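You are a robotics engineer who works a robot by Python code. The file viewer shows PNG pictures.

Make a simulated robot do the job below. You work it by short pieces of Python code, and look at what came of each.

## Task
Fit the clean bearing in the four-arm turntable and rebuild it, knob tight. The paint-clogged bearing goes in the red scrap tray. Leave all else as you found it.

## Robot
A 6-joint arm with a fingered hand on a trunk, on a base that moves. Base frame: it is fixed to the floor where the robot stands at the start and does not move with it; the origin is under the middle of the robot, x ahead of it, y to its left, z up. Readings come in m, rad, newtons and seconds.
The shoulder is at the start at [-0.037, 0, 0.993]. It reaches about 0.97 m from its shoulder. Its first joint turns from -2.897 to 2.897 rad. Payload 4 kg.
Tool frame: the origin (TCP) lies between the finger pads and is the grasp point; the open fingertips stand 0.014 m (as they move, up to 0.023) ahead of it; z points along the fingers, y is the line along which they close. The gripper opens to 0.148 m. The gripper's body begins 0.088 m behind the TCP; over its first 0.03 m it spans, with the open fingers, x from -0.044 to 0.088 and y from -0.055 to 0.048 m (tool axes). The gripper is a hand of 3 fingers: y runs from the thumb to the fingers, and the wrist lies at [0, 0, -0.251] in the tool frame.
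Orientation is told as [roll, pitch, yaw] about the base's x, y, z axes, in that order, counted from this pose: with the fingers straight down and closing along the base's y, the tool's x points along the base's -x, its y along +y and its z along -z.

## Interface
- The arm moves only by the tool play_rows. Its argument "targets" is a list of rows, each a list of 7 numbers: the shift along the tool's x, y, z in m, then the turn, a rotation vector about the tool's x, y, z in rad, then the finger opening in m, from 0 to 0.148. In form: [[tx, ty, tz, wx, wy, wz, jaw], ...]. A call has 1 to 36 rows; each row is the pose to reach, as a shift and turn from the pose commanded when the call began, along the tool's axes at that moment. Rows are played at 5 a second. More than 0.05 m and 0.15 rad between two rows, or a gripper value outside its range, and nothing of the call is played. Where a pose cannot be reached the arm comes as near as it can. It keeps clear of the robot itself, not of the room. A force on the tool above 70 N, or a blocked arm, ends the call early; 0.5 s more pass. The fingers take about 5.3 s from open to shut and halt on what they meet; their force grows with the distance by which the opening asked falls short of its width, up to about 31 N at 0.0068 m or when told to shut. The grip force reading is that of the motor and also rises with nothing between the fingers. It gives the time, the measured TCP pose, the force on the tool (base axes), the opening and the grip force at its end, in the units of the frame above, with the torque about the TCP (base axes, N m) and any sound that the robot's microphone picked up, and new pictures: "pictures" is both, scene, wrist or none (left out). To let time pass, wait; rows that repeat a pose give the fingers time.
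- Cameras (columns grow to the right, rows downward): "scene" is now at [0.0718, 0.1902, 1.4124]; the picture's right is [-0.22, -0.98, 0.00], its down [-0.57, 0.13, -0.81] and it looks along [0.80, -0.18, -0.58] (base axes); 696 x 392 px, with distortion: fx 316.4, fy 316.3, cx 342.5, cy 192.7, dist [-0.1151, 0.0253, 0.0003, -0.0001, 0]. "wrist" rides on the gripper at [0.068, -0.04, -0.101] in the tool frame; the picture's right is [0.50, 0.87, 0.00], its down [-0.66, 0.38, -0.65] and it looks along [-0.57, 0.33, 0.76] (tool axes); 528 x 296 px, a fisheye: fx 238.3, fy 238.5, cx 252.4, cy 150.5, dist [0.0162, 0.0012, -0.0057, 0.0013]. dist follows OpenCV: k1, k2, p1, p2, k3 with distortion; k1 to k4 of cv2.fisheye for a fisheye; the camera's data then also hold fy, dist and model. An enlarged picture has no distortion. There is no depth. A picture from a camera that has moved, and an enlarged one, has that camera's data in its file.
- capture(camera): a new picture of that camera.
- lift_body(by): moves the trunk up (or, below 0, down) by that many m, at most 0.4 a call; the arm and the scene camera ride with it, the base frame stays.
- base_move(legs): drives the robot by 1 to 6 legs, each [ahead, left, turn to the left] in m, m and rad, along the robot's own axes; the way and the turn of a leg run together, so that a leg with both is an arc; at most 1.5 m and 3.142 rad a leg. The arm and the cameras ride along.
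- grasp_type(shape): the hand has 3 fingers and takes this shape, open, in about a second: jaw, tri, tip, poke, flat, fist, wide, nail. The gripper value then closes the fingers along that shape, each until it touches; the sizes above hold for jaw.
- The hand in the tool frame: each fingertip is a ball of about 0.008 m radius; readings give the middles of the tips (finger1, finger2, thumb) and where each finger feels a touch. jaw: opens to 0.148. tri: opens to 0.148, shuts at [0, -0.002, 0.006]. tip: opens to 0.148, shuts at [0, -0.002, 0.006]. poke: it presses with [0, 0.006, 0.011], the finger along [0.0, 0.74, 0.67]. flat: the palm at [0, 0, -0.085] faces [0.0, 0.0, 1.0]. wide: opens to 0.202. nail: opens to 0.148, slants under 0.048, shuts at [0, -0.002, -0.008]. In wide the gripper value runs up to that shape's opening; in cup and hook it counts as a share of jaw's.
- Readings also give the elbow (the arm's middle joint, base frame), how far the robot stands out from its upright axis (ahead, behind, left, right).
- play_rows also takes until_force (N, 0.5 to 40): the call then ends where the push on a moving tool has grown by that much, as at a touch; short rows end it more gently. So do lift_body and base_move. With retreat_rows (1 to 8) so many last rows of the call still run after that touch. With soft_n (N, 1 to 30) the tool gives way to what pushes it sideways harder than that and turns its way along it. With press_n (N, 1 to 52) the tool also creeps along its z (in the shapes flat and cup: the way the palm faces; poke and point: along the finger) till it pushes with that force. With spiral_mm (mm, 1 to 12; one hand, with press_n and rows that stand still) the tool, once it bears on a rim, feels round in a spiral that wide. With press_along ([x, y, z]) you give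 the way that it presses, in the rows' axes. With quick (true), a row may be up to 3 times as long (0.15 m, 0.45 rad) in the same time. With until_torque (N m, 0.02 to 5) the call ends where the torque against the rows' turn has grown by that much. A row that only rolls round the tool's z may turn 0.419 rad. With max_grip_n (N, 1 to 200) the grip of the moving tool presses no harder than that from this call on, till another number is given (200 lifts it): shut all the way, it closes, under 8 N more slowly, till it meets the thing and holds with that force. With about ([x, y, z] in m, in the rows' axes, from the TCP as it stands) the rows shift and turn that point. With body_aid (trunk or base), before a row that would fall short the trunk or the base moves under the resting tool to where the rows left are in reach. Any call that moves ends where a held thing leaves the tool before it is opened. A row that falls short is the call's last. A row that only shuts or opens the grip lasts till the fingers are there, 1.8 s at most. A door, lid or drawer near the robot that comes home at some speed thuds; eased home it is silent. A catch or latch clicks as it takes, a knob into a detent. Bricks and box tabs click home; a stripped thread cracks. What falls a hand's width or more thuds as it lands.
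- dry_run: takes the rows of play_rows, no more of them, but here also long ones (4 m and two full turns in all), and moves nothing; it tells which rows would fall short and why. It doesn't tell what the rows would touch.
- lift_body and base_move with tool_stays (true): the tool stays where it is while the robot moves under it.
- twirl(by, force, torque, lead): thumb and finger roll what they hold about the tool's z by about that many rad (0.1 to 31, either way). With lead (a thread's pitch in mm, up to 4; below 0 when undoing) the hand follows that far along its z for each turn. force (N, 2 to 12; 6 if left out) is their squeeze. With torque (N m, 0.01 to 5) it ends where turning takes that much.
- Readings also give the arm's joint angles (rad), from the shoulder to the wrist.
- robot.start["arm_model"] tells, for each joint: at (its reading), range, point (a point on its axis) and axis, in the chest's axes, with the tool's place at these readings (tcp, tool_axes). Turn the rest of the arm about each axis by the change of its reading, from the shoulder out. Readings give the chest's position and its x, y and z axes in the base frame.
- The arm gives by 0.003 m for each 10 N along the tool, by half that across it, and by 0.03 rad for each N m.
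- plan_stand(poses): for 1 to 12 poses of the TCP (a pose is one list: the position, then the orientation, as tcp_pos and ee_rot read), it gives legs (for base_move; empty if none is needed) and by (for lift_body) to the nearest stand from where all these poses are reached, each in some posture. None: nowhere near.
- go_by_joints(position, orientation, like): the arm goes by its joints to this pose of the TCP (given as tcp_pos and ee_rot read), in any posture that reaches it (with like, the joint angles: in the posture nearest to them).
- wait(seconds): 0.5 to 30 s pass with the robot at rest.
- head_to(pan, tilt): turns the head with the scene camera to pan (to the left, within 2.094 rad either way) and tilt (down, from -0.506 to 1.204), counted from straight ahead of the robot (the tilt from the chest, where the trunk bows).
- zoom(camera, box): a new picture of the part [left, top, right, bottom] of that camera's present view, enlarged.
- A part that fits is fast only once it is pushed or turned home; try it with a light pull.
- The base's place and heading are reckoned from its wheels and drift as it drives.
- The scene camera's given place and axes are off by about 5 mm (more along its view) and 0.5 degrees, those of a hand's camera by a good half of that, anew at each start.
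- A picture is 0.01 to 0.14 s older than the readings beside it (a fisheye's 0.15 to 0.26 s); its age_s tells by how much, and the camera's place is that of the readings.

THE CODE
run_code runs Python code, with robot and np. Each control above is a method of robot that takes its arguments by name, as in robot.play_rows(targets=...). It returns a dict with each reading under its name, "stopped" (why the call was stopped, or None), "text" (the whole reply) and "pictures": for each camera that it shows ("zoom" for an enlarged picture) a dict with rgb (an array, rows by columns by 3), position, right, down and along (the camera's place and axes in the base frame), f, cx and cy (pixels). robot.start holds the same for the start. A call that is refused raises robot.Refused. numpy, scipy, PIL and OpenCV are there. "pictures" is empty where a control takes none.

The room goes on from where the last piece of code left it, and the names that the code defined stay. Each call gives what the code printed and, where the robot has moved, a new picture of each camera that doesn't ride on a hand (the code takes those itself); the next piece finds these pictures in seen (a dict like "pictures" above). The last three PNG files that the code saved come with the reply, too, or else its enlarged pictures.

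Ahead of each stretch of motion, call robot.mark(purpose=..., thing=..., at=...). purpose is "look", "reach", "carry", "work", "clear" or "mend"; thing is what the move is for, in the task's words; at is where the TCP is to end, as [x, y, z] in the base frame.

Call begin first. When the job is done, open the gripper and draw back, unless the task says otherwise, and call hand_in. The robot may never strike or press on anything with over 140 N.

Request:
begin()

```text
The code runs in /workdir/runs/start0.
time_s: 0.0
tcp_pos: [0.3624, 0.1516, 1.0985]
ee_rot: [-0.002, 0.0, -0.001]
contact_force: [0.7, -0.4, -0.3]
ft_torque: [0.02, 0.01, -0.01]
width: 0.1481
gripper_force: 0.0
shape: jaw
fingertips: [[0.0711, 0.0423, 0.007], [-0.0711, 0.0404, 0.0057], [0.0002, -0.0823, 0.0058]]
joint angles: [-0.44, -0.073, 0.0, 1.604, -0.086, 1.429, -1.126]
elbow: [0.0457, 0.0047, 1.3583]
trunk travel left (down, up): [-0.143, 0.174]
robot x, y, heading: [0.0002, 0.0038, 0.005]
stands out: [0.445, 0.316, 0.352, 0.26]
chest position: [-0.0674, -0.0005, 0.999]
chest axes: [[0.9801, 0.0, -0.1987], [0.0, 1.0, 0.0], [0.1987, 0.0, 0.9801]]
head pan, tilt: [-0.222, 0.618]
at 0 s; pictures: scene
```

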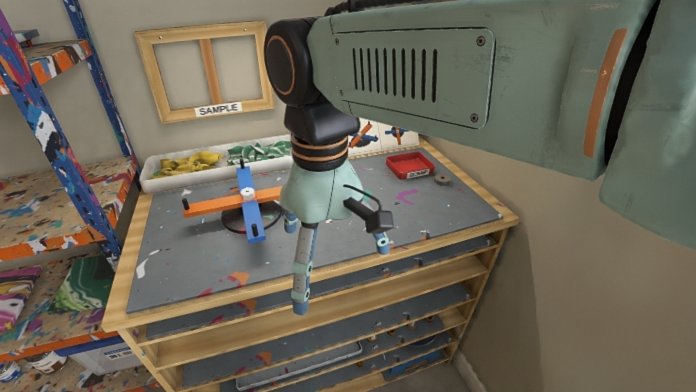

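```python
from PIL import Image
import json
print({k:(v if k!='pictures' else list(v.keys())) for k,v in robot.start.items() if k!='text'})
def save(p,name,scale=1):
    im=Image.fromarray(np.asarray(p['rgb']).astype(np.uint8))
    if scale!=1: im=im.resize((int(im.width*scale),int(im.height*scale)),Image.LANCZOS)
    im.save(name)
z1=robot.zoom(camera='scene',box=[170,150,310,250])['pictures']['zoom']
z2=robot.zoom(camera='scene',box=[330,110,470,200])['pictures']['zoom']
w=robot.capture(camera='wrist')['pictures']['wrist']
save(z1,'a.png');save(z2,'b.png');save(w,'c.png',2)
print({k:v for k,v in z1.items() if k!='rgb'}, z1['rgb'].shape)
print({k:v for k,v in w.items() if k!='rgb'})
```

```text
{'stopped': None, 'time_s': 0.0, 'tcp_pos': [0.3624, 0.1516, 1.0985], 'ee_rot': [-0.002, 0.0, -0.001], 'contact_force': [0.7, -0.4, -0.3], 'ft_torque': [0.02, 0.01, -0.01], 'width': 0.1481, 'gripper_force': 0.0, 'shape': 'jaw', 'fingertips': [[0.0711, 0.0423, 0.007], [-0.0711, 0.0404, 0.0057], [0.0002, -0.0823, 0.0058]], 'joint angles': [-0.44, -0.073, 0.0, 1.604, -0.086, 1.429, -1.126], 'elbow': [0.0457, 0.0047, 1.3583], 'trunk travel left (down, up)': [-0.143, 0.174], 'robot x, y, heading': [0.0002, 0.0038, 0.005], 'stands out': [0.445, 0.316, 0.352, 0.26], 'chest position': [-0.0674, -0.0005, 0.999], 'chest axes': [[0.9801, 0.0, -0.1987], [0.0, 1.0, 0.0], [0.1987, 0.0, 0.9801]], 'head pan, tilt': [-0.222, 0.618], 'pictures': ['scene', 'wrist'], 'arm_model': {'at': [-0.44, -0.07295, 0.0, 1.60431, -0.0857, 1.42908, -1.12626], 'range': [[-2.86234, 2.86234], [-1.46608, 2.05949], [0.0, 0.0], [0.03491, 2.56563], [-2.86234, 2.86234], [-2.00713, 2.00713], [-3.00197, 3.00197]], 'point': [[0.03, 0.0, -0.1675], [0.03, 0.0, 0.0], [0.0226, -0.0035, 0.112], [0.0396, 0.0045, 0.3762], [0.1383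, 0.051, 0.4185], [0.3507, 0.151, 0.4278], [0.3646, 0.151, 0.3592]], 'axis': [[0.0, 0.0, -1.0], [-0.4259, 0.9048, 0.0], [0.0, 0.0, 0.0], [-0.4259, 0.9048, 0.0], [0.904, 0.4256, 0.0394], [-0.4213, 0.9029, -0.0855], [0.199, 0.0, -0.98]], 'slides': [False, False, False, False, False, False, False], 'tcp': [0.4006, 0.151, 0.1821], 'tool_axes': [[-0.98, 0.0001, -0.199], [0.0001, 1.0, 0.0], [0.199, 0.0, -0.98]]}}
{'position': array([0.0718, 0.1902, 1.4124]), 'right': array([-0.219 , -0.9757,  0.    ]), 'down': array([-0.5653,  0.1269, -0.815 ]), 'along': array([ 0.7952, -0.1785, -0.5794]), 'f': 1186.6, 'cx': 745.1, 'cy': 166.1, 'age_s': 0.048} (390, 696, 3)
{'position': array([0.294 , 0.1123, 1.1997]), 'right': array([-5.001e-01,  8.660e-01, -7.000e-04]), 'down': array([0.6546, 0.3785, 0.6544]), 'along': array([ 0.5669,  0.3269, -0.7562]), 'f': 238.3, 'cx': 252.4, 'cy': 150.5, 'fy': 238.5, 'dist': array([ 0.0162,  0.0012, -0.0057,  0.0013]), 'model': 'fisheye', 'age_s': 0.221}
at 0 s; pictures: a.png, b.png, c.png
```

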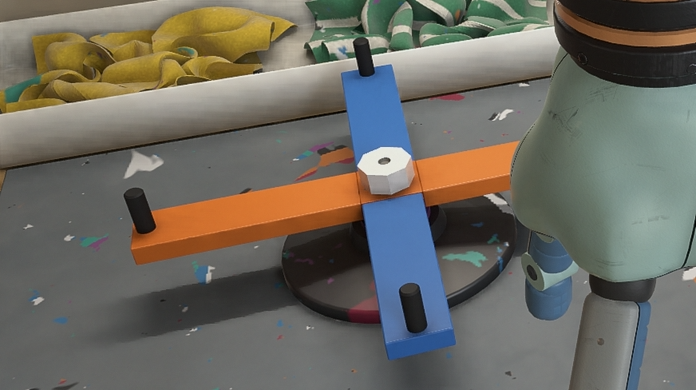

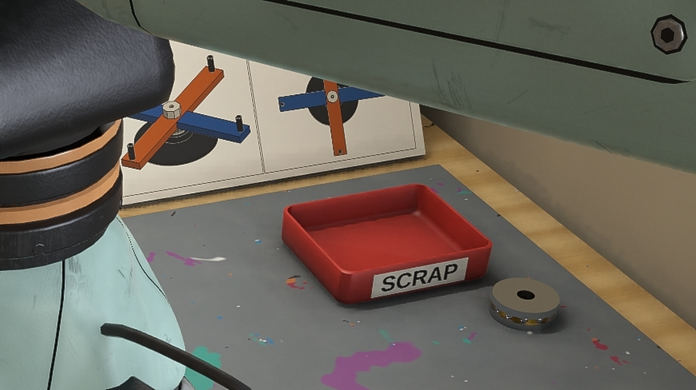

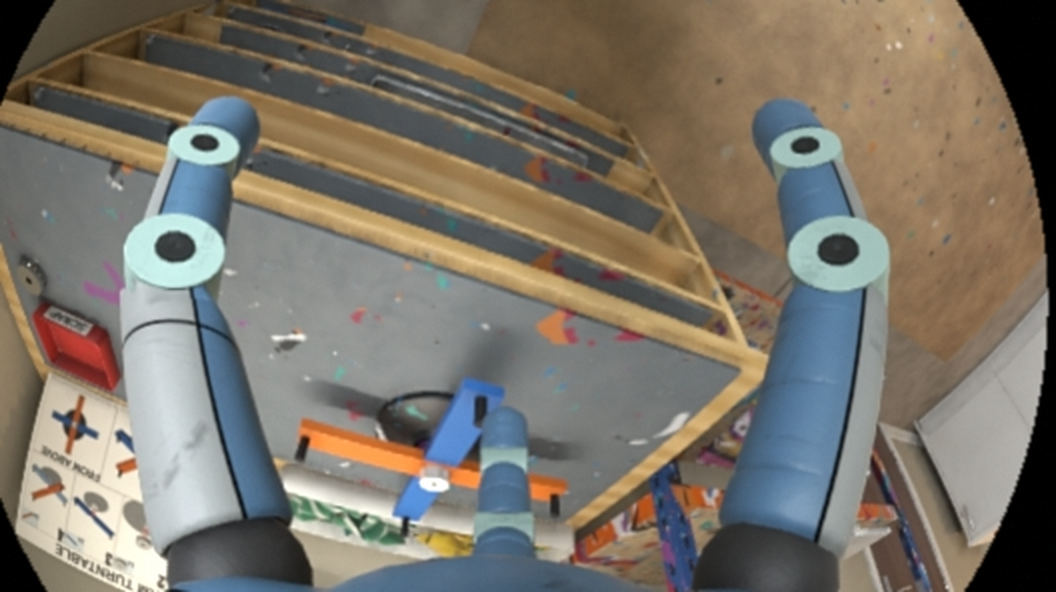

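```python
z1=robot.zoom(camera='scene',box=[218,175,278,235])['pictures']['zoom']
z2=robot.zoom(camera='wrist',box=[0,170,110,296])['pictures']['zoom']
z3=robot.zoom(camera='wrist',box=[140,175,300,275])['pictures']['zoom']
save(z1,'a.png',2);save(z2,'b.png',2);save(z3,'c.png',2)
for z in (z1,z2,z3): print({k:v for k,v in z.items() if k!='rgb'}, z['rgb'].shape)
print(robot.start['text'])
```

```text
{'position': array([0.0718, 0.1902, 1.4124]), 'right': array([-0.219 , -0.9757,  0.    ]), 'down': array([-0.5653,  0.1269, -0.815 ]), 'along': array([ 0.7952, -0.1785, -0.5794]), 'f': 2011.9, 'cx': 957.8, 'cy': 114.9, 'age_s': 0.048} (390, 696, 3)
{'position': array([0.294 , 0.1123, 1.1997]), 'right': array([-5.001e-01,  8.660e-01, -7.000e-04]), 'down': array([0.6546, 0.3785, 0.6544]), 'along': array([ 0.5669,  0.3269, -0.7562]), 'f': 257.3, 'cx': 551.7, 'cy': -24.1, 'age_s': 0.221} (528, 528, 3)
{'position': array([0.294 , 0.1123, 1.1997]), 'right': array([-5.001e-01,  8.660e-01, -7.000e-04]), 'down': array([0.6546, 0.3785, 0.6544]), 'along': array([ 0.5669,  0.3269, -0.7562]), 'f': 673.1, 'cx': 378.4, 'cy': 19.5, 'age_s': 0.221} (528, 528, 3)
time_s: 0.0
tcp_pos: [0.3624, 0.1516, 1.0985]
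ee_rot: [-0.002, 0.0, -0.001]
contact_force: [0.7, -0.4, -0.3]
ft_torque: [0.02, 0.01, -0.01]
width: 0.1481
gripper_force: 0.0
shape: jaw
fingertips: [[0.0711, 0.0423, 0.007], [-0.0711, 0.0404, 0.0057], [0.0002, -0.0823, 0.0058]]
joint angles: [-0.44, -0.073, 0.0, 1.604, -0.086, 1.429, -1.126]
elbow: [0.0457, 0.0047, 1.3583]
trunk travel left (down, up): [-0.143, 0.174]
robot x, y, heading: [0.0002, 0.0038, 0.005]
stands out: [0.445, 0.316, 0.352, 0.26]
chest position: [-0.0674, -0.0005, 0.999]
chest axes: [[0.9801, 0.0, -0.1987], [0.0, 1.0, 0.0], [0.1987, 0.0, 0.9801]]
head pan, tilt: [-0.222, 0.618]
at 0 s; pictures: a.png, b.png, c.png
```

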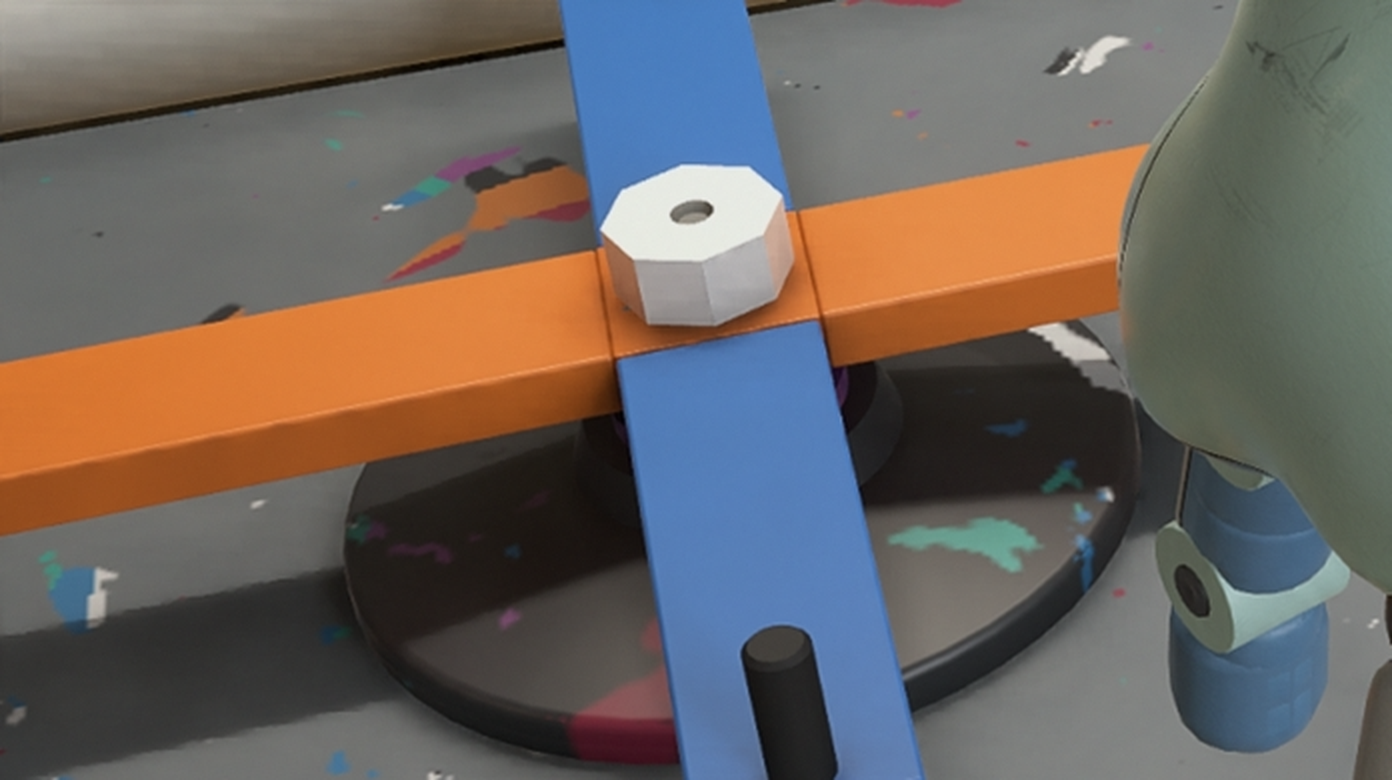

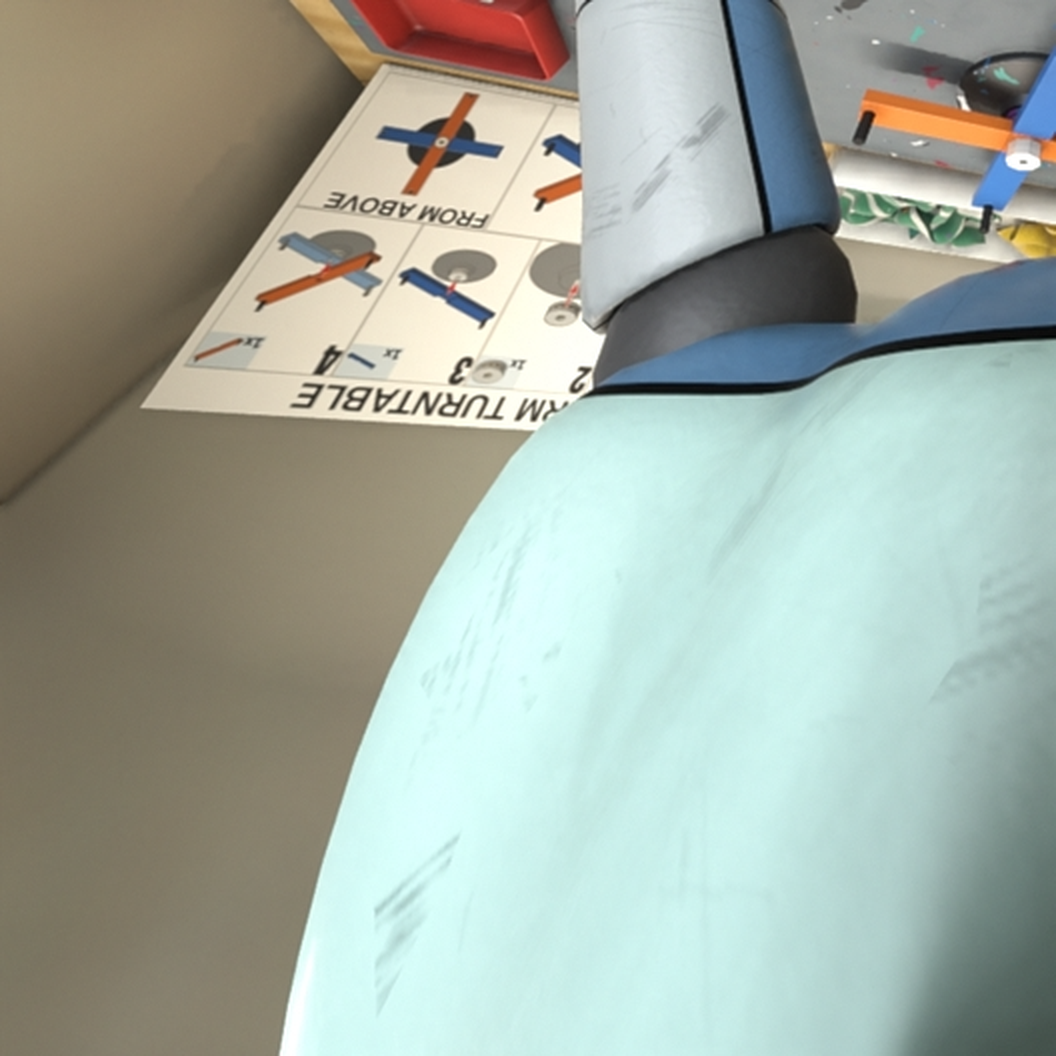

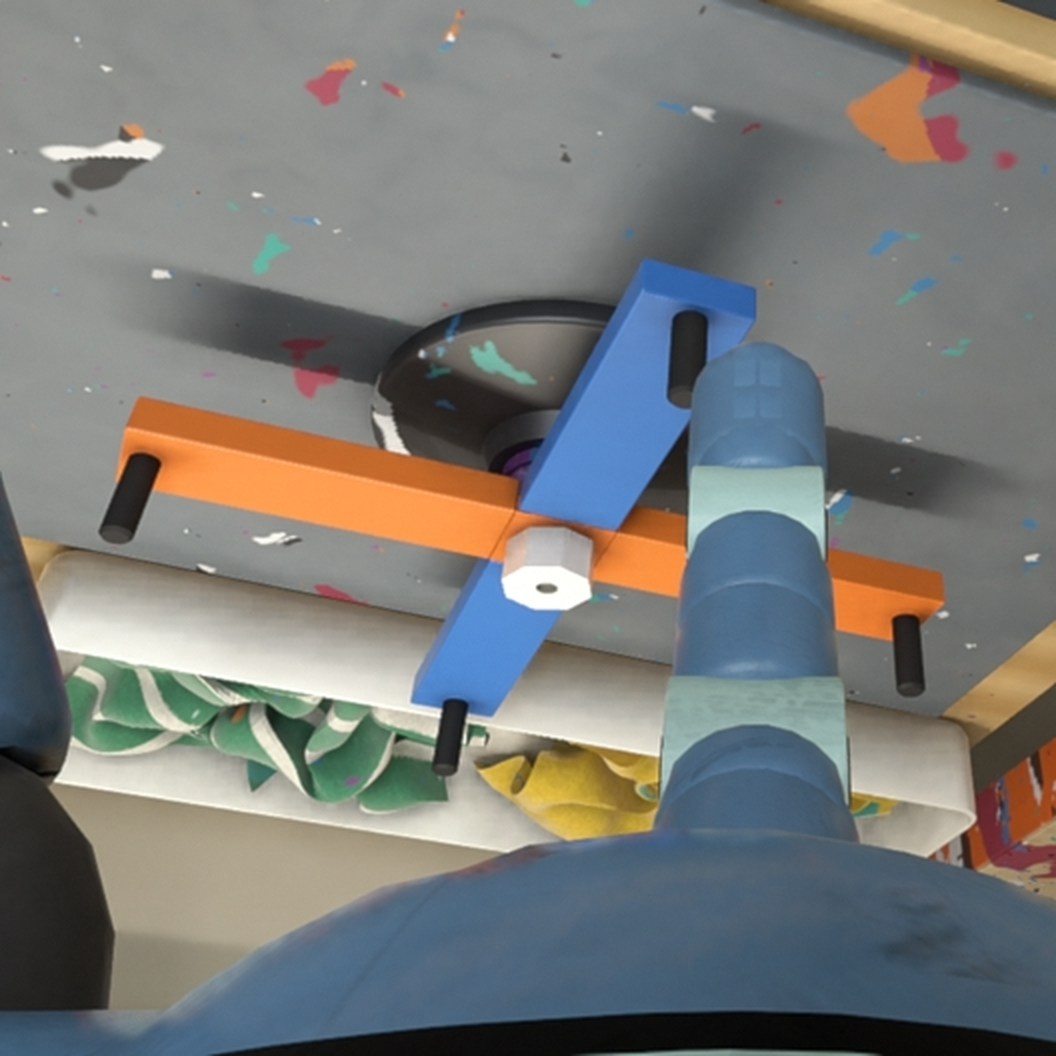

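```python
import cv2
from scipy.spatial.transform import Rotation as Rot
np.set_printoptions(precision=4,suppress=True)
def ray(p,u,v):
    fx=p['f'];fy=p.get('fy',fx)
    if p.get('dist') is not None:
        K=np.array([[fx,0,p['cx']],[0,fy,p['cy']],[0,0,1.]])
        pt=np.array([[[u,v]]],float)
        if p.get('model')=='fisheye': x,y=cv2.fisheye.undistortPoints(pt,K,np.array(p['dist'],float))[0,0]
        else: x,y=cv2.undistortPoints(pt,K,np.array(p['dist'],float))[0,0]
    else: x=(u-p['cx'])/fx;y=(v-p['cy'])/fy
    d=np.array(p['along'])+x*np.array(p['right'])+y*np.array(p['down'])
    return np.array(p['position'],float),d/np.linalg.norm(d)
def tri(*rays):
    A=np.zeros((3,3));b=np.zeros(3)
    for o,d in rays:
        M=np.eye(3)-np.outer(d,d);A+=M;b+=M@o
    X=np.linalg.solve(A,b)
    return X,[float(np.linalg.norm(np.cross(X-o,d))) for o,d in rays]
def onz(p,u,v,z):
    o,d=ray(p,u,v);return o+d*(z-o[2])/d[2]
def proj(p,X):
    X=np.atleast_2d(np.array(X,float))-np.array(p['position'])
    c=np.stack([X@np.array(p['right']),X@np.array(p['down']),X@np.array(p['along'])],1)
    fx=p['f'];fy=p.get('fy',fx)
    K=np.array([[fx,0,p['cx']],[0,fy,p['cy']],[0,0,1.]])
    if p.get('dist') is not None:
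        if p.get('model')=='fisheye': r=cv2.fisheye.projectPoints(c[None],np.zeros(3),np.zeros(3),K,np.array(p['dist'],float))[0][0]
        else: r=cv2.projectPoints(c,np.zeros(3),np.zeros(3),K,np.array(p['dist'],float))[0][:,0]
    else: r=np.stack([c[:,0]/c[:,2]*fx+p['cx'],c[:,1]/c[:,2]*fy+p['cy']],1)
    return r
s0=robot.zoom(camera='scene',box=[170,150,310,250])['pictures']['zoom']
s1=z1;w0=z3
for n,a,b in [('knob',ray(s1,691.5/2,211/2),ray(w0,546.5/2,587/2)),
 ('bluenear pin',ray(s1,777/2,646/2),ray(w0,682/2,397/2)),
 ('orange left pin',ray(s0,134,192),ray(w0,911/2,689/2)),
 ('blue far pin',ray(s0,360,42),ray(w0,444/2,768/2)),
 ('green blot base',ray(s1,965/2,540/2),ray(w0,497/2,362/2)),
 ('corner near-left',ray(s1,617/2,358/2),ray(w0,620/2,530/2)),
 ('corner near-right',ray(s1,819/2,320/2),ray(w0,519/2,510/2)),
 ('blue end L',ray(s0,386,343),ray(w0,755/2,318/2)),
 ('blue end R',ray(s0,454,329),ray(w0,643/2,292/2)),
 ('table blot',ray(s1,75/2,595/2),ray(w0,838/2,503/2)),
 ('table white',ray(s1,1090/2,52/2),ray(w0,277/2,539/2)),
 ]:
    print(n,*tri(a,b))
sc=robot.capture(camera='scene')['pictures']['scene']
print({k:v for k,v in sc.items() if k!='rgb'})
save(sc,'a.png',2)
```

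```text
knob [0.7512 0.284  0.957 ] [0.002789142531105992, 0.002789142531105822]
bluenear pin [0.6044 0.2645 0.9672] [0.002049498729396742, 0.002049498729396672]
orange left pin [0.7299 0.4317 0.9703] [0.0028537287670501892, 0.0028537287670503107]
blue far pin [0.9008 0.3038 0.9672] [0.002718407062038777, 0.0027184070620390253]
green blot base [0.7168 0.2405 0.8938] [0.002352455293014023, 0.002352455293014083]
corner near-left [0.7226 0.2992 0.9442] [0.003067426686403072, 0.0030674266864030323]
corner near-right [0.7292 0.2617 0.943 ] [0.0025163902949336897, 0.0025163902949335627]
blue end L [0.5892 0.2809 0.9425] [0.0024626859702200337, 0.0024626859702199778]
blue end R [0.5899 0.243  0.9459] [0.0015921230611023547, 0.0015921230611023731]
table blot [0.7489 0.4151 0.8856] [0.0021472476824023136, 0.002147247682402696]
table white [0.9006 0.2076 0.8882] [0.003584900326597109, 0.003584900326597105]
{'position': array([0.0718, 0.1902, 1.4124]), 'right': array([-0.219 , -0.9757,  0.    ]), 'down': array([-0.5653,  0.1269, -0.815 ]), 'along': array([ 0.7952, -0.1785, -0.5794]), 'f': 316.4, 'cx': 342.5, 'cy': 192.7, 'fy': 316.3, 'dist': array([-0.1151,  0.0253,  0.0003, -0.0001,  0.    ]), 'model': 'radial', 'age_s': 0.048}
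at 0 s; pictures: a.png
```

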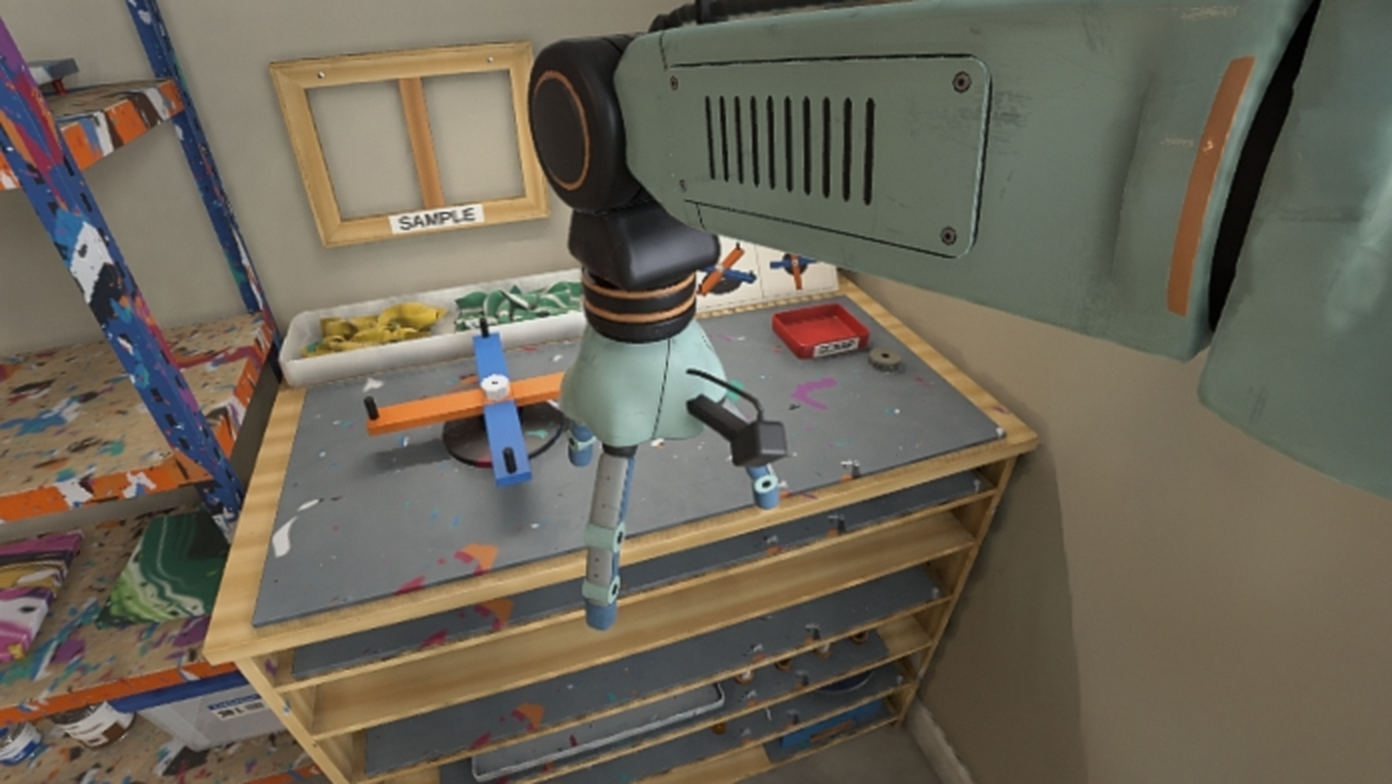

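```python
for n,(u,v),z in [('mat FL',(253,626),.885),('mat FR',(1005,436),.885),('mat BR',(845,295),.885),('mat BL',(305,388),.885),('bench FL',(205,655),.885),('bench FR',(1040,436),.885),('bearing',(884,354),.90),('tray c',(820,327),.9),('tray FL',(805,342),.915),('tray FR',(869,331),.915),('tray BL',(773,314),.915),('tray BR',(836,304),.915)]:
    print(n,onz(sc,u/2,v/2,z))
am=robot.start['arm_model']
for P in ([[0.75,0.284,0.95,0,0,0],[0.75,0.284,1.05,0,0,0]],[[0.75,0.284,0.95,0,0,0],[0.75,0.284,1.05,0,0,0],[0.72,-0.3,0.9,0,0,0],[0.8,-0.25,0.95,0,0,0]]):
    print(robot.plan_stand(poses=P)['text'])
```

```text
mat FL [0.4912 0.5302 0.885 ]
mat FR [ 0.5893 -0.3619  0.885 ]
mat BR [ 1.0094 -0.3192  0.885 ]
mat BL [0.9134 0.5821 0.885 ]
bench FL [0.4649 0.5685 0.885 ]
bench FR [ 0.5778 -0.41    0.885 ]
bearing [ 0.7893 -0.2812  0.9   ]
tray c [ 0.8864 -0.2165  0.9   ]
tray FL [ 0.8252 -0.1646  0.915 ]
tray FR [ 0.8347 -0.2757  0.915 ]
tray BL [ 0.9181 -0.1459  0.915 ]
tray BR [ 0.9287 -0.2612  0.915 ]
legs: [[0.225, 0.225, 0.0]]
by: 0.1
legs: [[0.3, -0.15, 0.0]]
by: 0.1
at 0 s; pictures: scene
```

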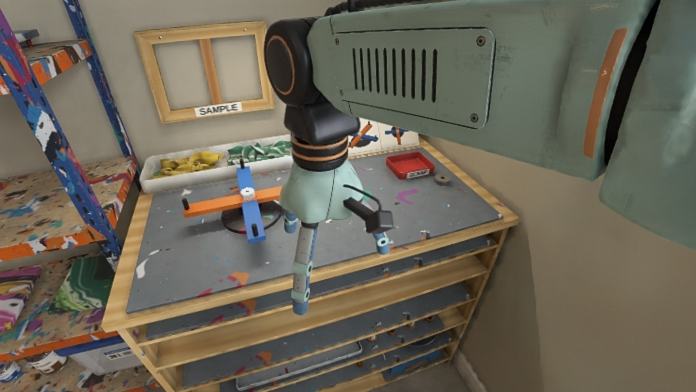

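```python
za=robot.zoom(camera='wrist',box=[100,0,420,100])['pictures']['zoom']
save(za,'a.png',2)
print({k:v for k,v in za.items() if k!='rgb'})
zb=robot.zoom(camera='scene',box=[425,168,460,192])['pictures']['zoom']
save(zb,'b.png',2);print({k:v for k,v in zb.items() if k!='rgb'})
zc=robot.zoom(camera='wrist',box=[0,120,40,160])['pictures']['zoom']
save(zc,'c.png',2);print({k:v for k,v in zc.items() if k!='rgb'})
```

```text
{'position': array([0.294 , 0.1123, 1.1997]), 'right': array([-0.5001,  0.866 , -0.0007]), 'down': array([0.6546, 0.3785, 0.6544]), 'along': array([ 0.5669,  0.3269, -0.7562]), 'f': 280.6, 'cx': 245.6, 'cy': 420.6, 'age_s': 0.221}
{'position': array([0.0718, 0.1902, 1.4124]), 'right': array([-0.219 , -0.9757,  0.    ]), 'down': array([-0.5653,  0.1269, -0.815 ]), 'along': array([ 0.7952, -0.1785, -0.5794]), 'f': 4267.8, 'cx': -1018.6, 'cy': 369.6, 'age_s': 0.048}
{'position': array([0.294 , 0.1123, 1.1997]), 'right': array([-0.5001,  0.866 , -0.0007]), 'down': array([0.6546, 0.3785, 0.6544]), 'along': array([ 0.5669,  0.3269, -0.7562]), 'f': 1002.9, 'cx': 1745.7, 'cy': 336.7, 'age_s': 0.221}
at 0 s; pictures: a.png, b.png, c.png
```

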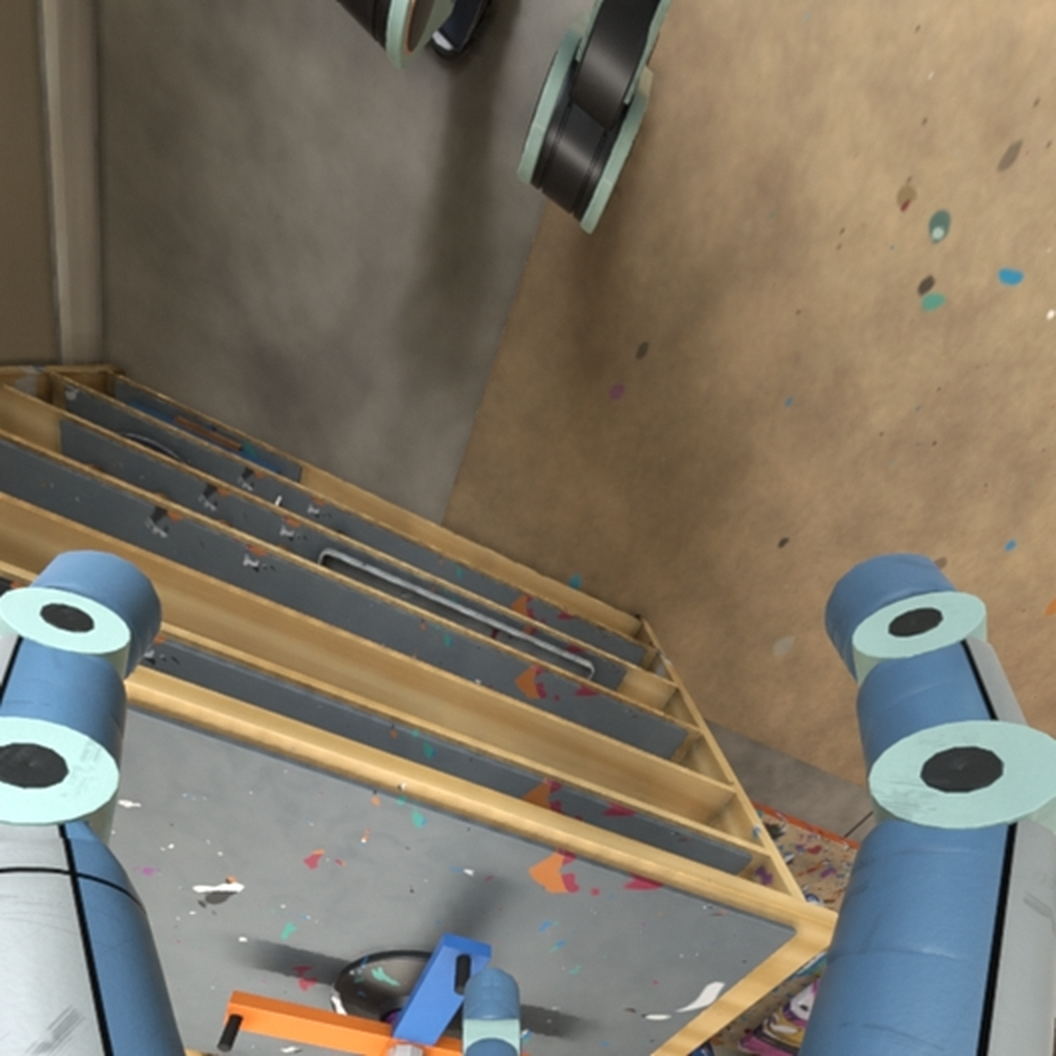

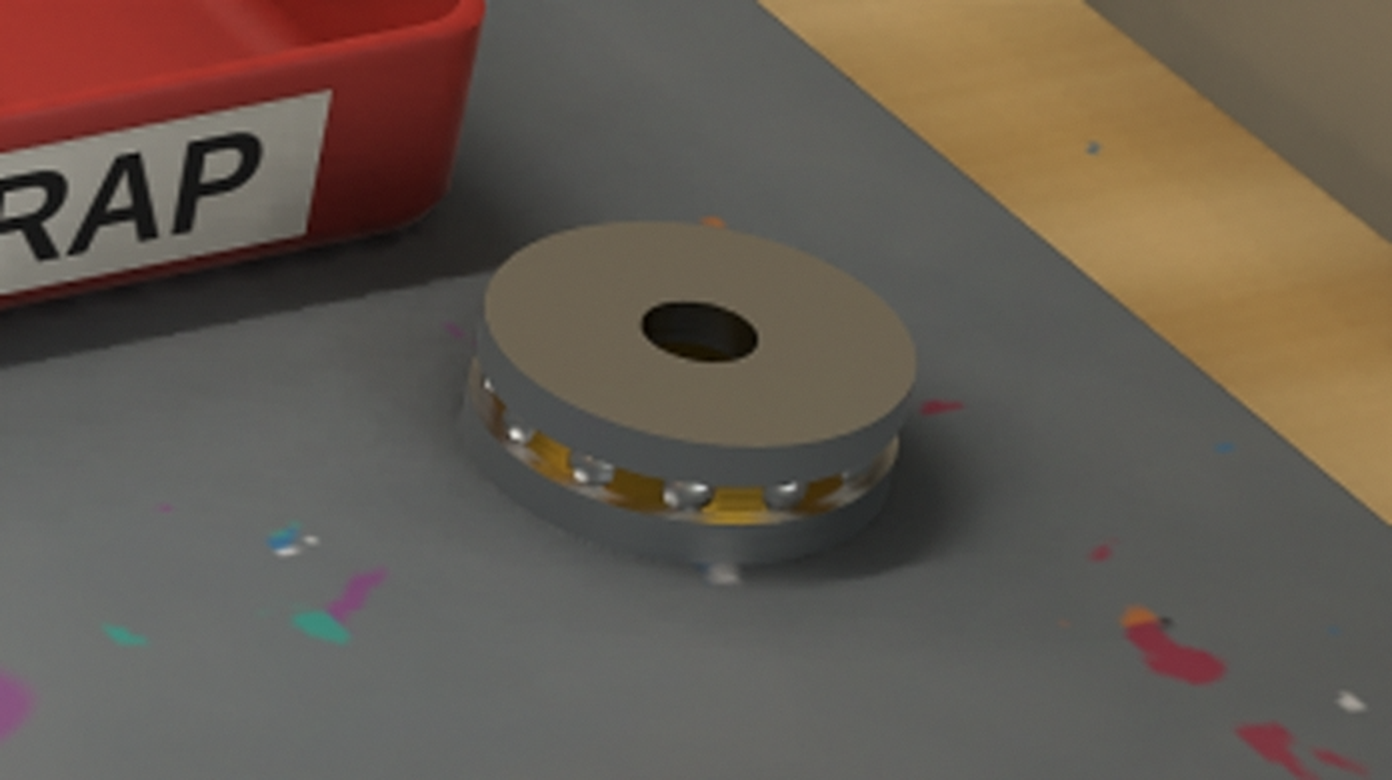

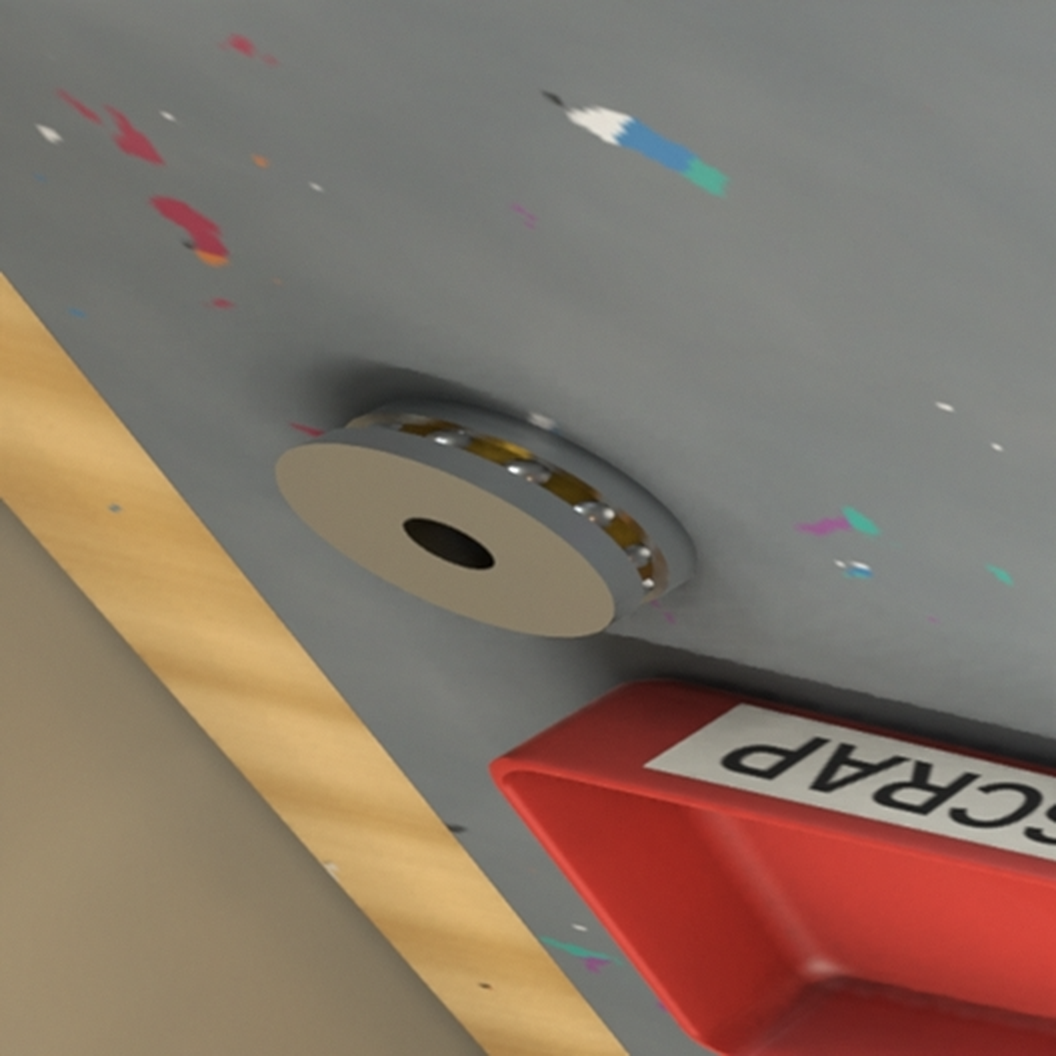

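```python
print('bearing',*tri(ray(zb,699.5/2,331/2),ray(zc,448.5/2,543/2)))
print('dot',*tri(ray(zb,1101/2,553/2),ray(zc,221/2,303/2)))
print('dot',*tri(ray(zb,125/2,635/2),ray(zc,1000/2,574/2)))
for n,(u,v),z in [('wall skirting',(103,360),0),('wall skirting',(100,10),0),('leg',(640,617),0),('leg',(110,367),0),('wheel',(445,57),0.06),('knee',(570,215),0.5),('knee',(570,215),0.3),('knee2',(400,65),0.5),('knee2',(400,65),0.3)]:
    print(n,onz(za,u/2,v/2,z))
zd=robot.zoom(camera='wrist',box=[40,0,480,60])['pictures']['zoom']
save(zd,'a.png',2)
```

```text
bearing [ 0.8393 -0.3175  0.8607] [8.235207983303351e-05, 8.235207983304561e-05]
dot [ 0.8035 -0.3537  0.8465] [0.0005349116677183606, 0.000534911667718358]
dot [ 0.8286 -0.2428  0.8352] [4.3052477270864425e-05, 4.305247727084556e-05]
wall skirting [ 0.6143 -0.4313  0.    ]
wall skirting [ 0.2564 -0.4701  0.    ]
leg [ 0.4977  0.59   -0.    ]
leg [ 0.618  -0.4205 -0.    ]
wheel [ 0.0848 -0.0741  0.06  ]
knee [0.184  0.1246 0.5   ]
knee [0.1525 0.1281 0.3   ]
knee2 [ 0.1857 -0.0298  0.5   ]
knee2 [ 0.1547 -0.0704  0.3   ]
at 0 s; pictures: a.png
```

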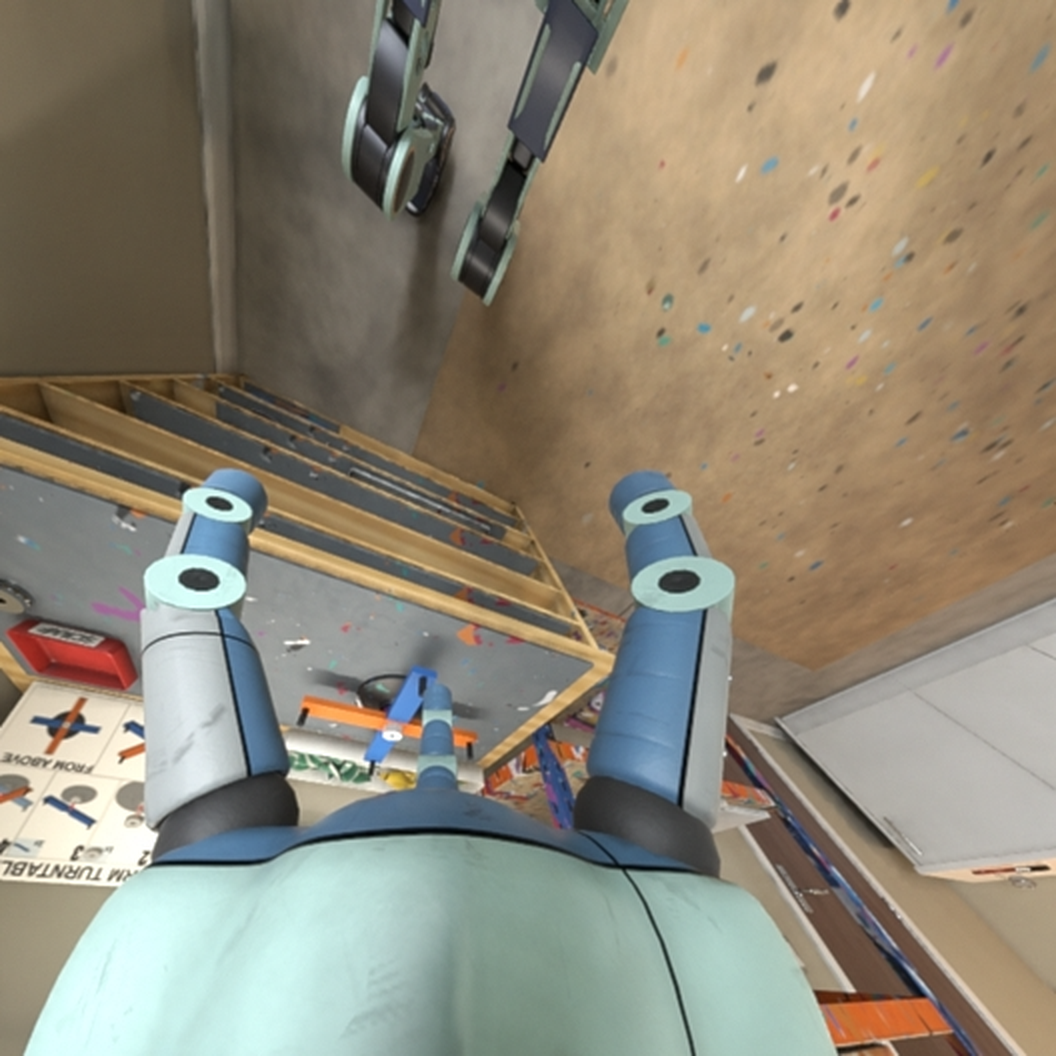

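```python
def brief(r):
    print({k:r.get(k) for k in ('stopped','time_s','tcp_pos','ee_rot','contact_force','ft_torque','width','gripper_force','joint angles','fingertips')})
robot.mark(purpose='reach',thing='turntable knob',at=[0.58,0.24,1.21])
r=robot.lift_body(by=0.11);print(r['text'])
za2=robot.zoom(camera='wrist',box=[100,0,420,100])['pictures']['zoom']
s2=robot.zoom(camera='scene',box=[170,180,310,280])['pictures']['zoom']
w2=robot.zoom(camera='wrist',box=[140,135,300,235])['pictures']['zoom']
save(za2,'a.png',2);save(s2,'b.png',2);save(w2,'c.png',2)
```

```text
time_s: 1.9
tcp_pos: [0.3614, 0.1499, 1.2076]
ee_rot: [-0.002, 0.0, -0.001]
contact_force: [0.2, 1.3, -0.4]
ft_torque: [-0.01, 0.03, 0.0]
width: 0.1481
gripper_force: 0.1
shape: jaw
fingertips: [[0.0711, 0.0423, 0.007], [-0.0711, 0.0404, 0.0057], [0.0002, -0.0823, 0.0058]]
joint angles: [-0.424, -0.047, 0.0, 1.623, -0.063, 1.428, -1.141]
elbow: [0.045, 0.0075, 1.4681]
trunk travel left (down, up): [-0.253, 0.064]
robot x, y, heading: [0.0002, 0.0038, 0.005]
stands out: [0.444, 0.292, 0.352, 0.26]
chest position: [-0.0598, 0.0004, 1.1054]
chest axes: [[0.9885, 0.0, -0.1515], [0.0, 1.0, 0.0], [0.1515, 0.0, 0.9885]]
head pan, tilt: [-0.222, 0.618]
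at 2 s; pictures: scene, a.png, b.png, c.png
```

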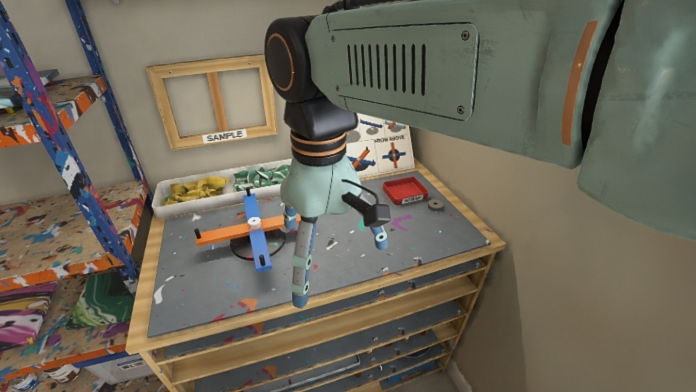

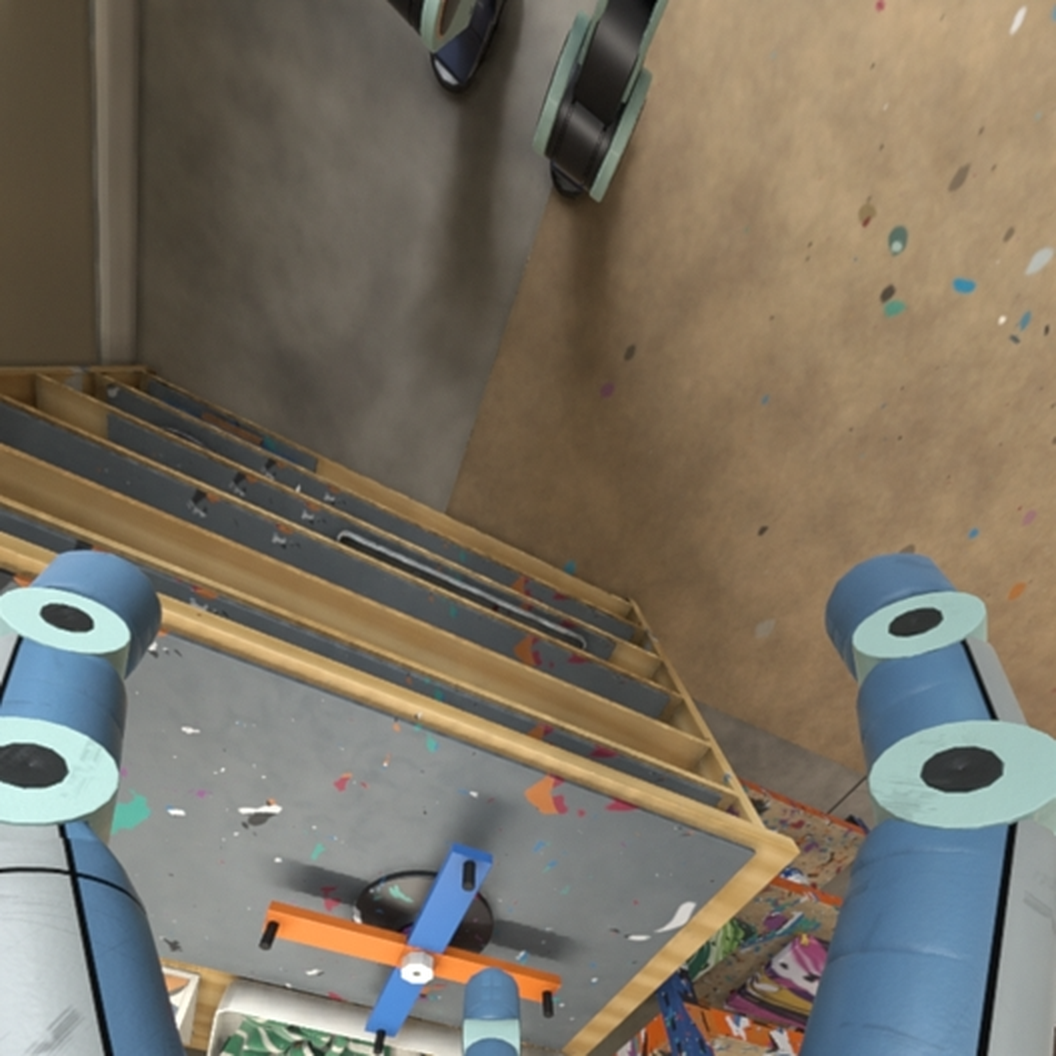

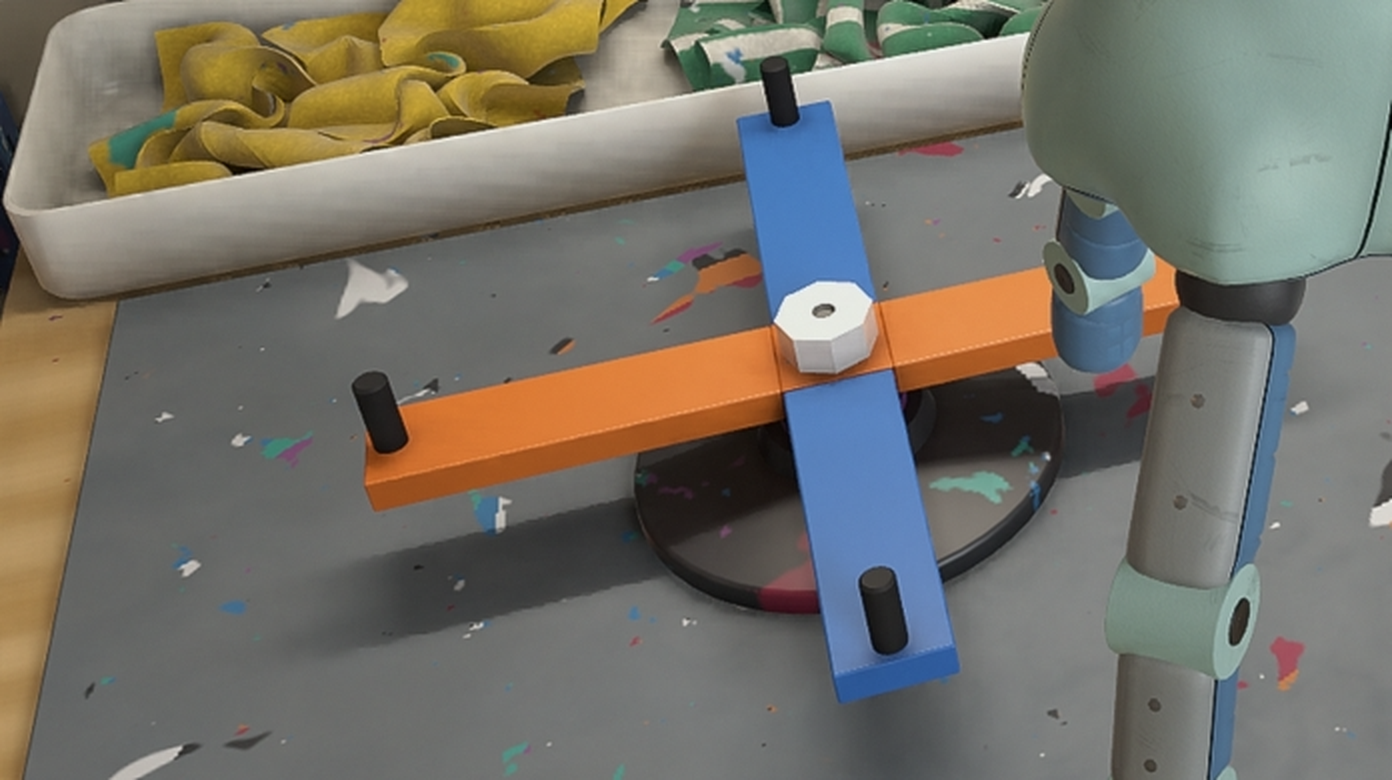

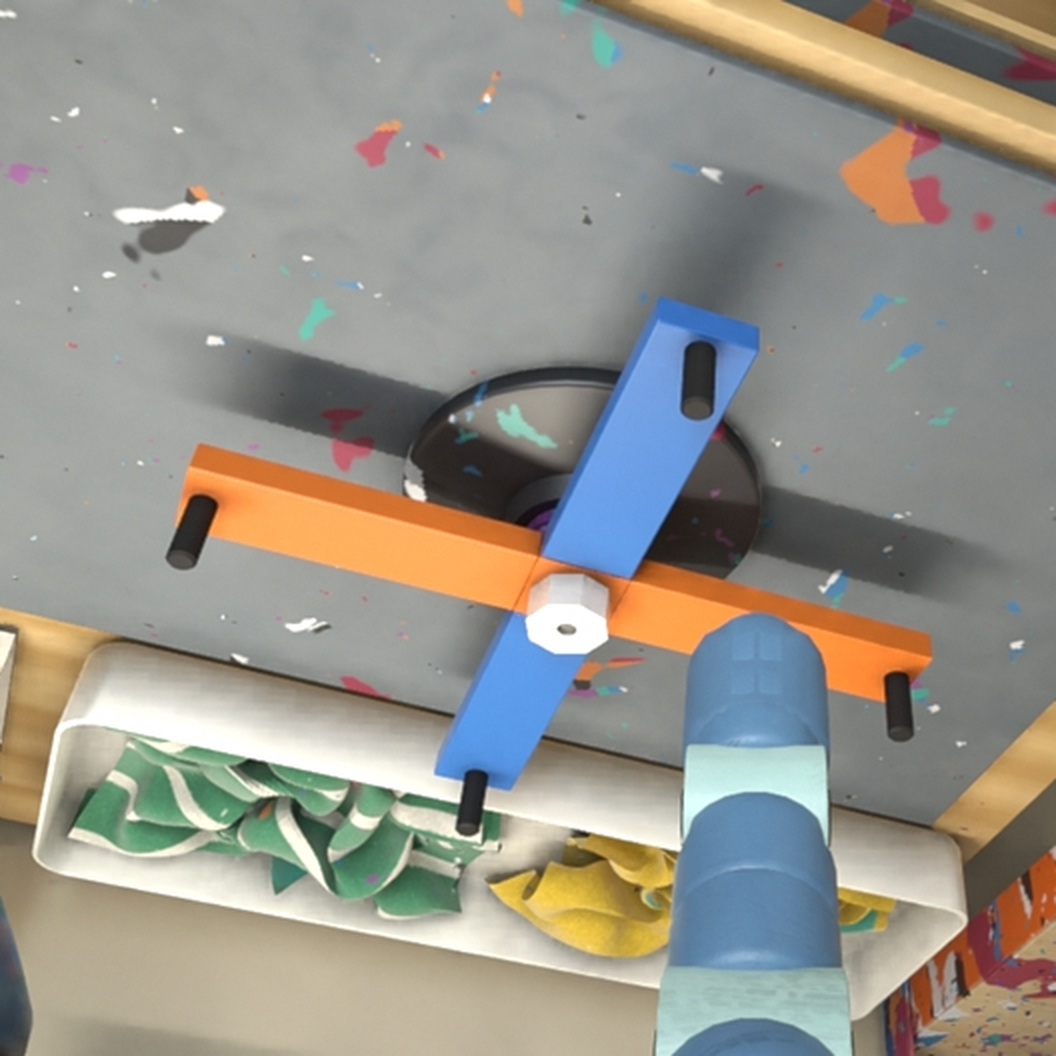

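```python
print('knob w',*tri(ray(w0,546.5/2,587/2),ray(w2,566.5/2,628/2)))
print('knob s',*tri(ray(s1,691.5/2,211/2),ray(s2,823.5/2,310/2)))
print('pin w',*tri(ray(w0,116/2,535/2),ray(w2,181/2,561/2)))
print('dot w',*tri(ray(w0,161/2,274/2),ray(w2,215/2,341/2)))
print('dot w',*tri(ray(w0,1005/2,160/2),ray(w2,984/2,221/2)))
print('dot w',*tri(ray(w0,1032/2,558/2),ray(w2,1017/2,645/2)))
for n,(u,v),z in [('toe',(455,92),0.03),('toe',(570,197),0.03),('knee',(580,190),0.45),('knee2',(430,52),0.45)]:
    print(n,onz(za2,u/2,v/2,z))
w=robot.capture(camera='wrist')['pictures']['wrist']
zc2=robot.zoom(camera='wrist',box=[20,165,110,265])['pictures']['zoom']
Image.fromarray(zc2['rgb']).rotate(180).resize((1056,1056),Image.LANCZOS).save('a.png')
save(w,'b.png',2)
```

```text
knob w [0.7649 0.2917 0.9466] [0.0008114752636362072, 0.0008114752636363069]
knob s [0.7752 0.2859 0.9441] [4.549137235772228e-05, 4.5491372357632645e-05]
pin w [0.7859 0.1383 0.9577] [0.0005708641013759399, 0.0005708641013759236]
dot w [0.7542 0.1178 0.8725] [0.0005687999754374239, 0.00056879997543744]
dot w [0.5429 0.357  0.8731] [0.0013316518693825216, 0.0013316518693825747]
dot w [0.7607 0.5367 0.8711] [0.0010875563346386503, 0.0010875563346389716]
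toe [ 0.0766 -0.0716  0.03  ]
toe [0.0761 0.124  0.03  ]
knee [0.1383 0.1261 0.45  ]
knee2 [ 0.1391 -0.0413  0.45  ]
at 2 s; pictures: a.png, b.png
```

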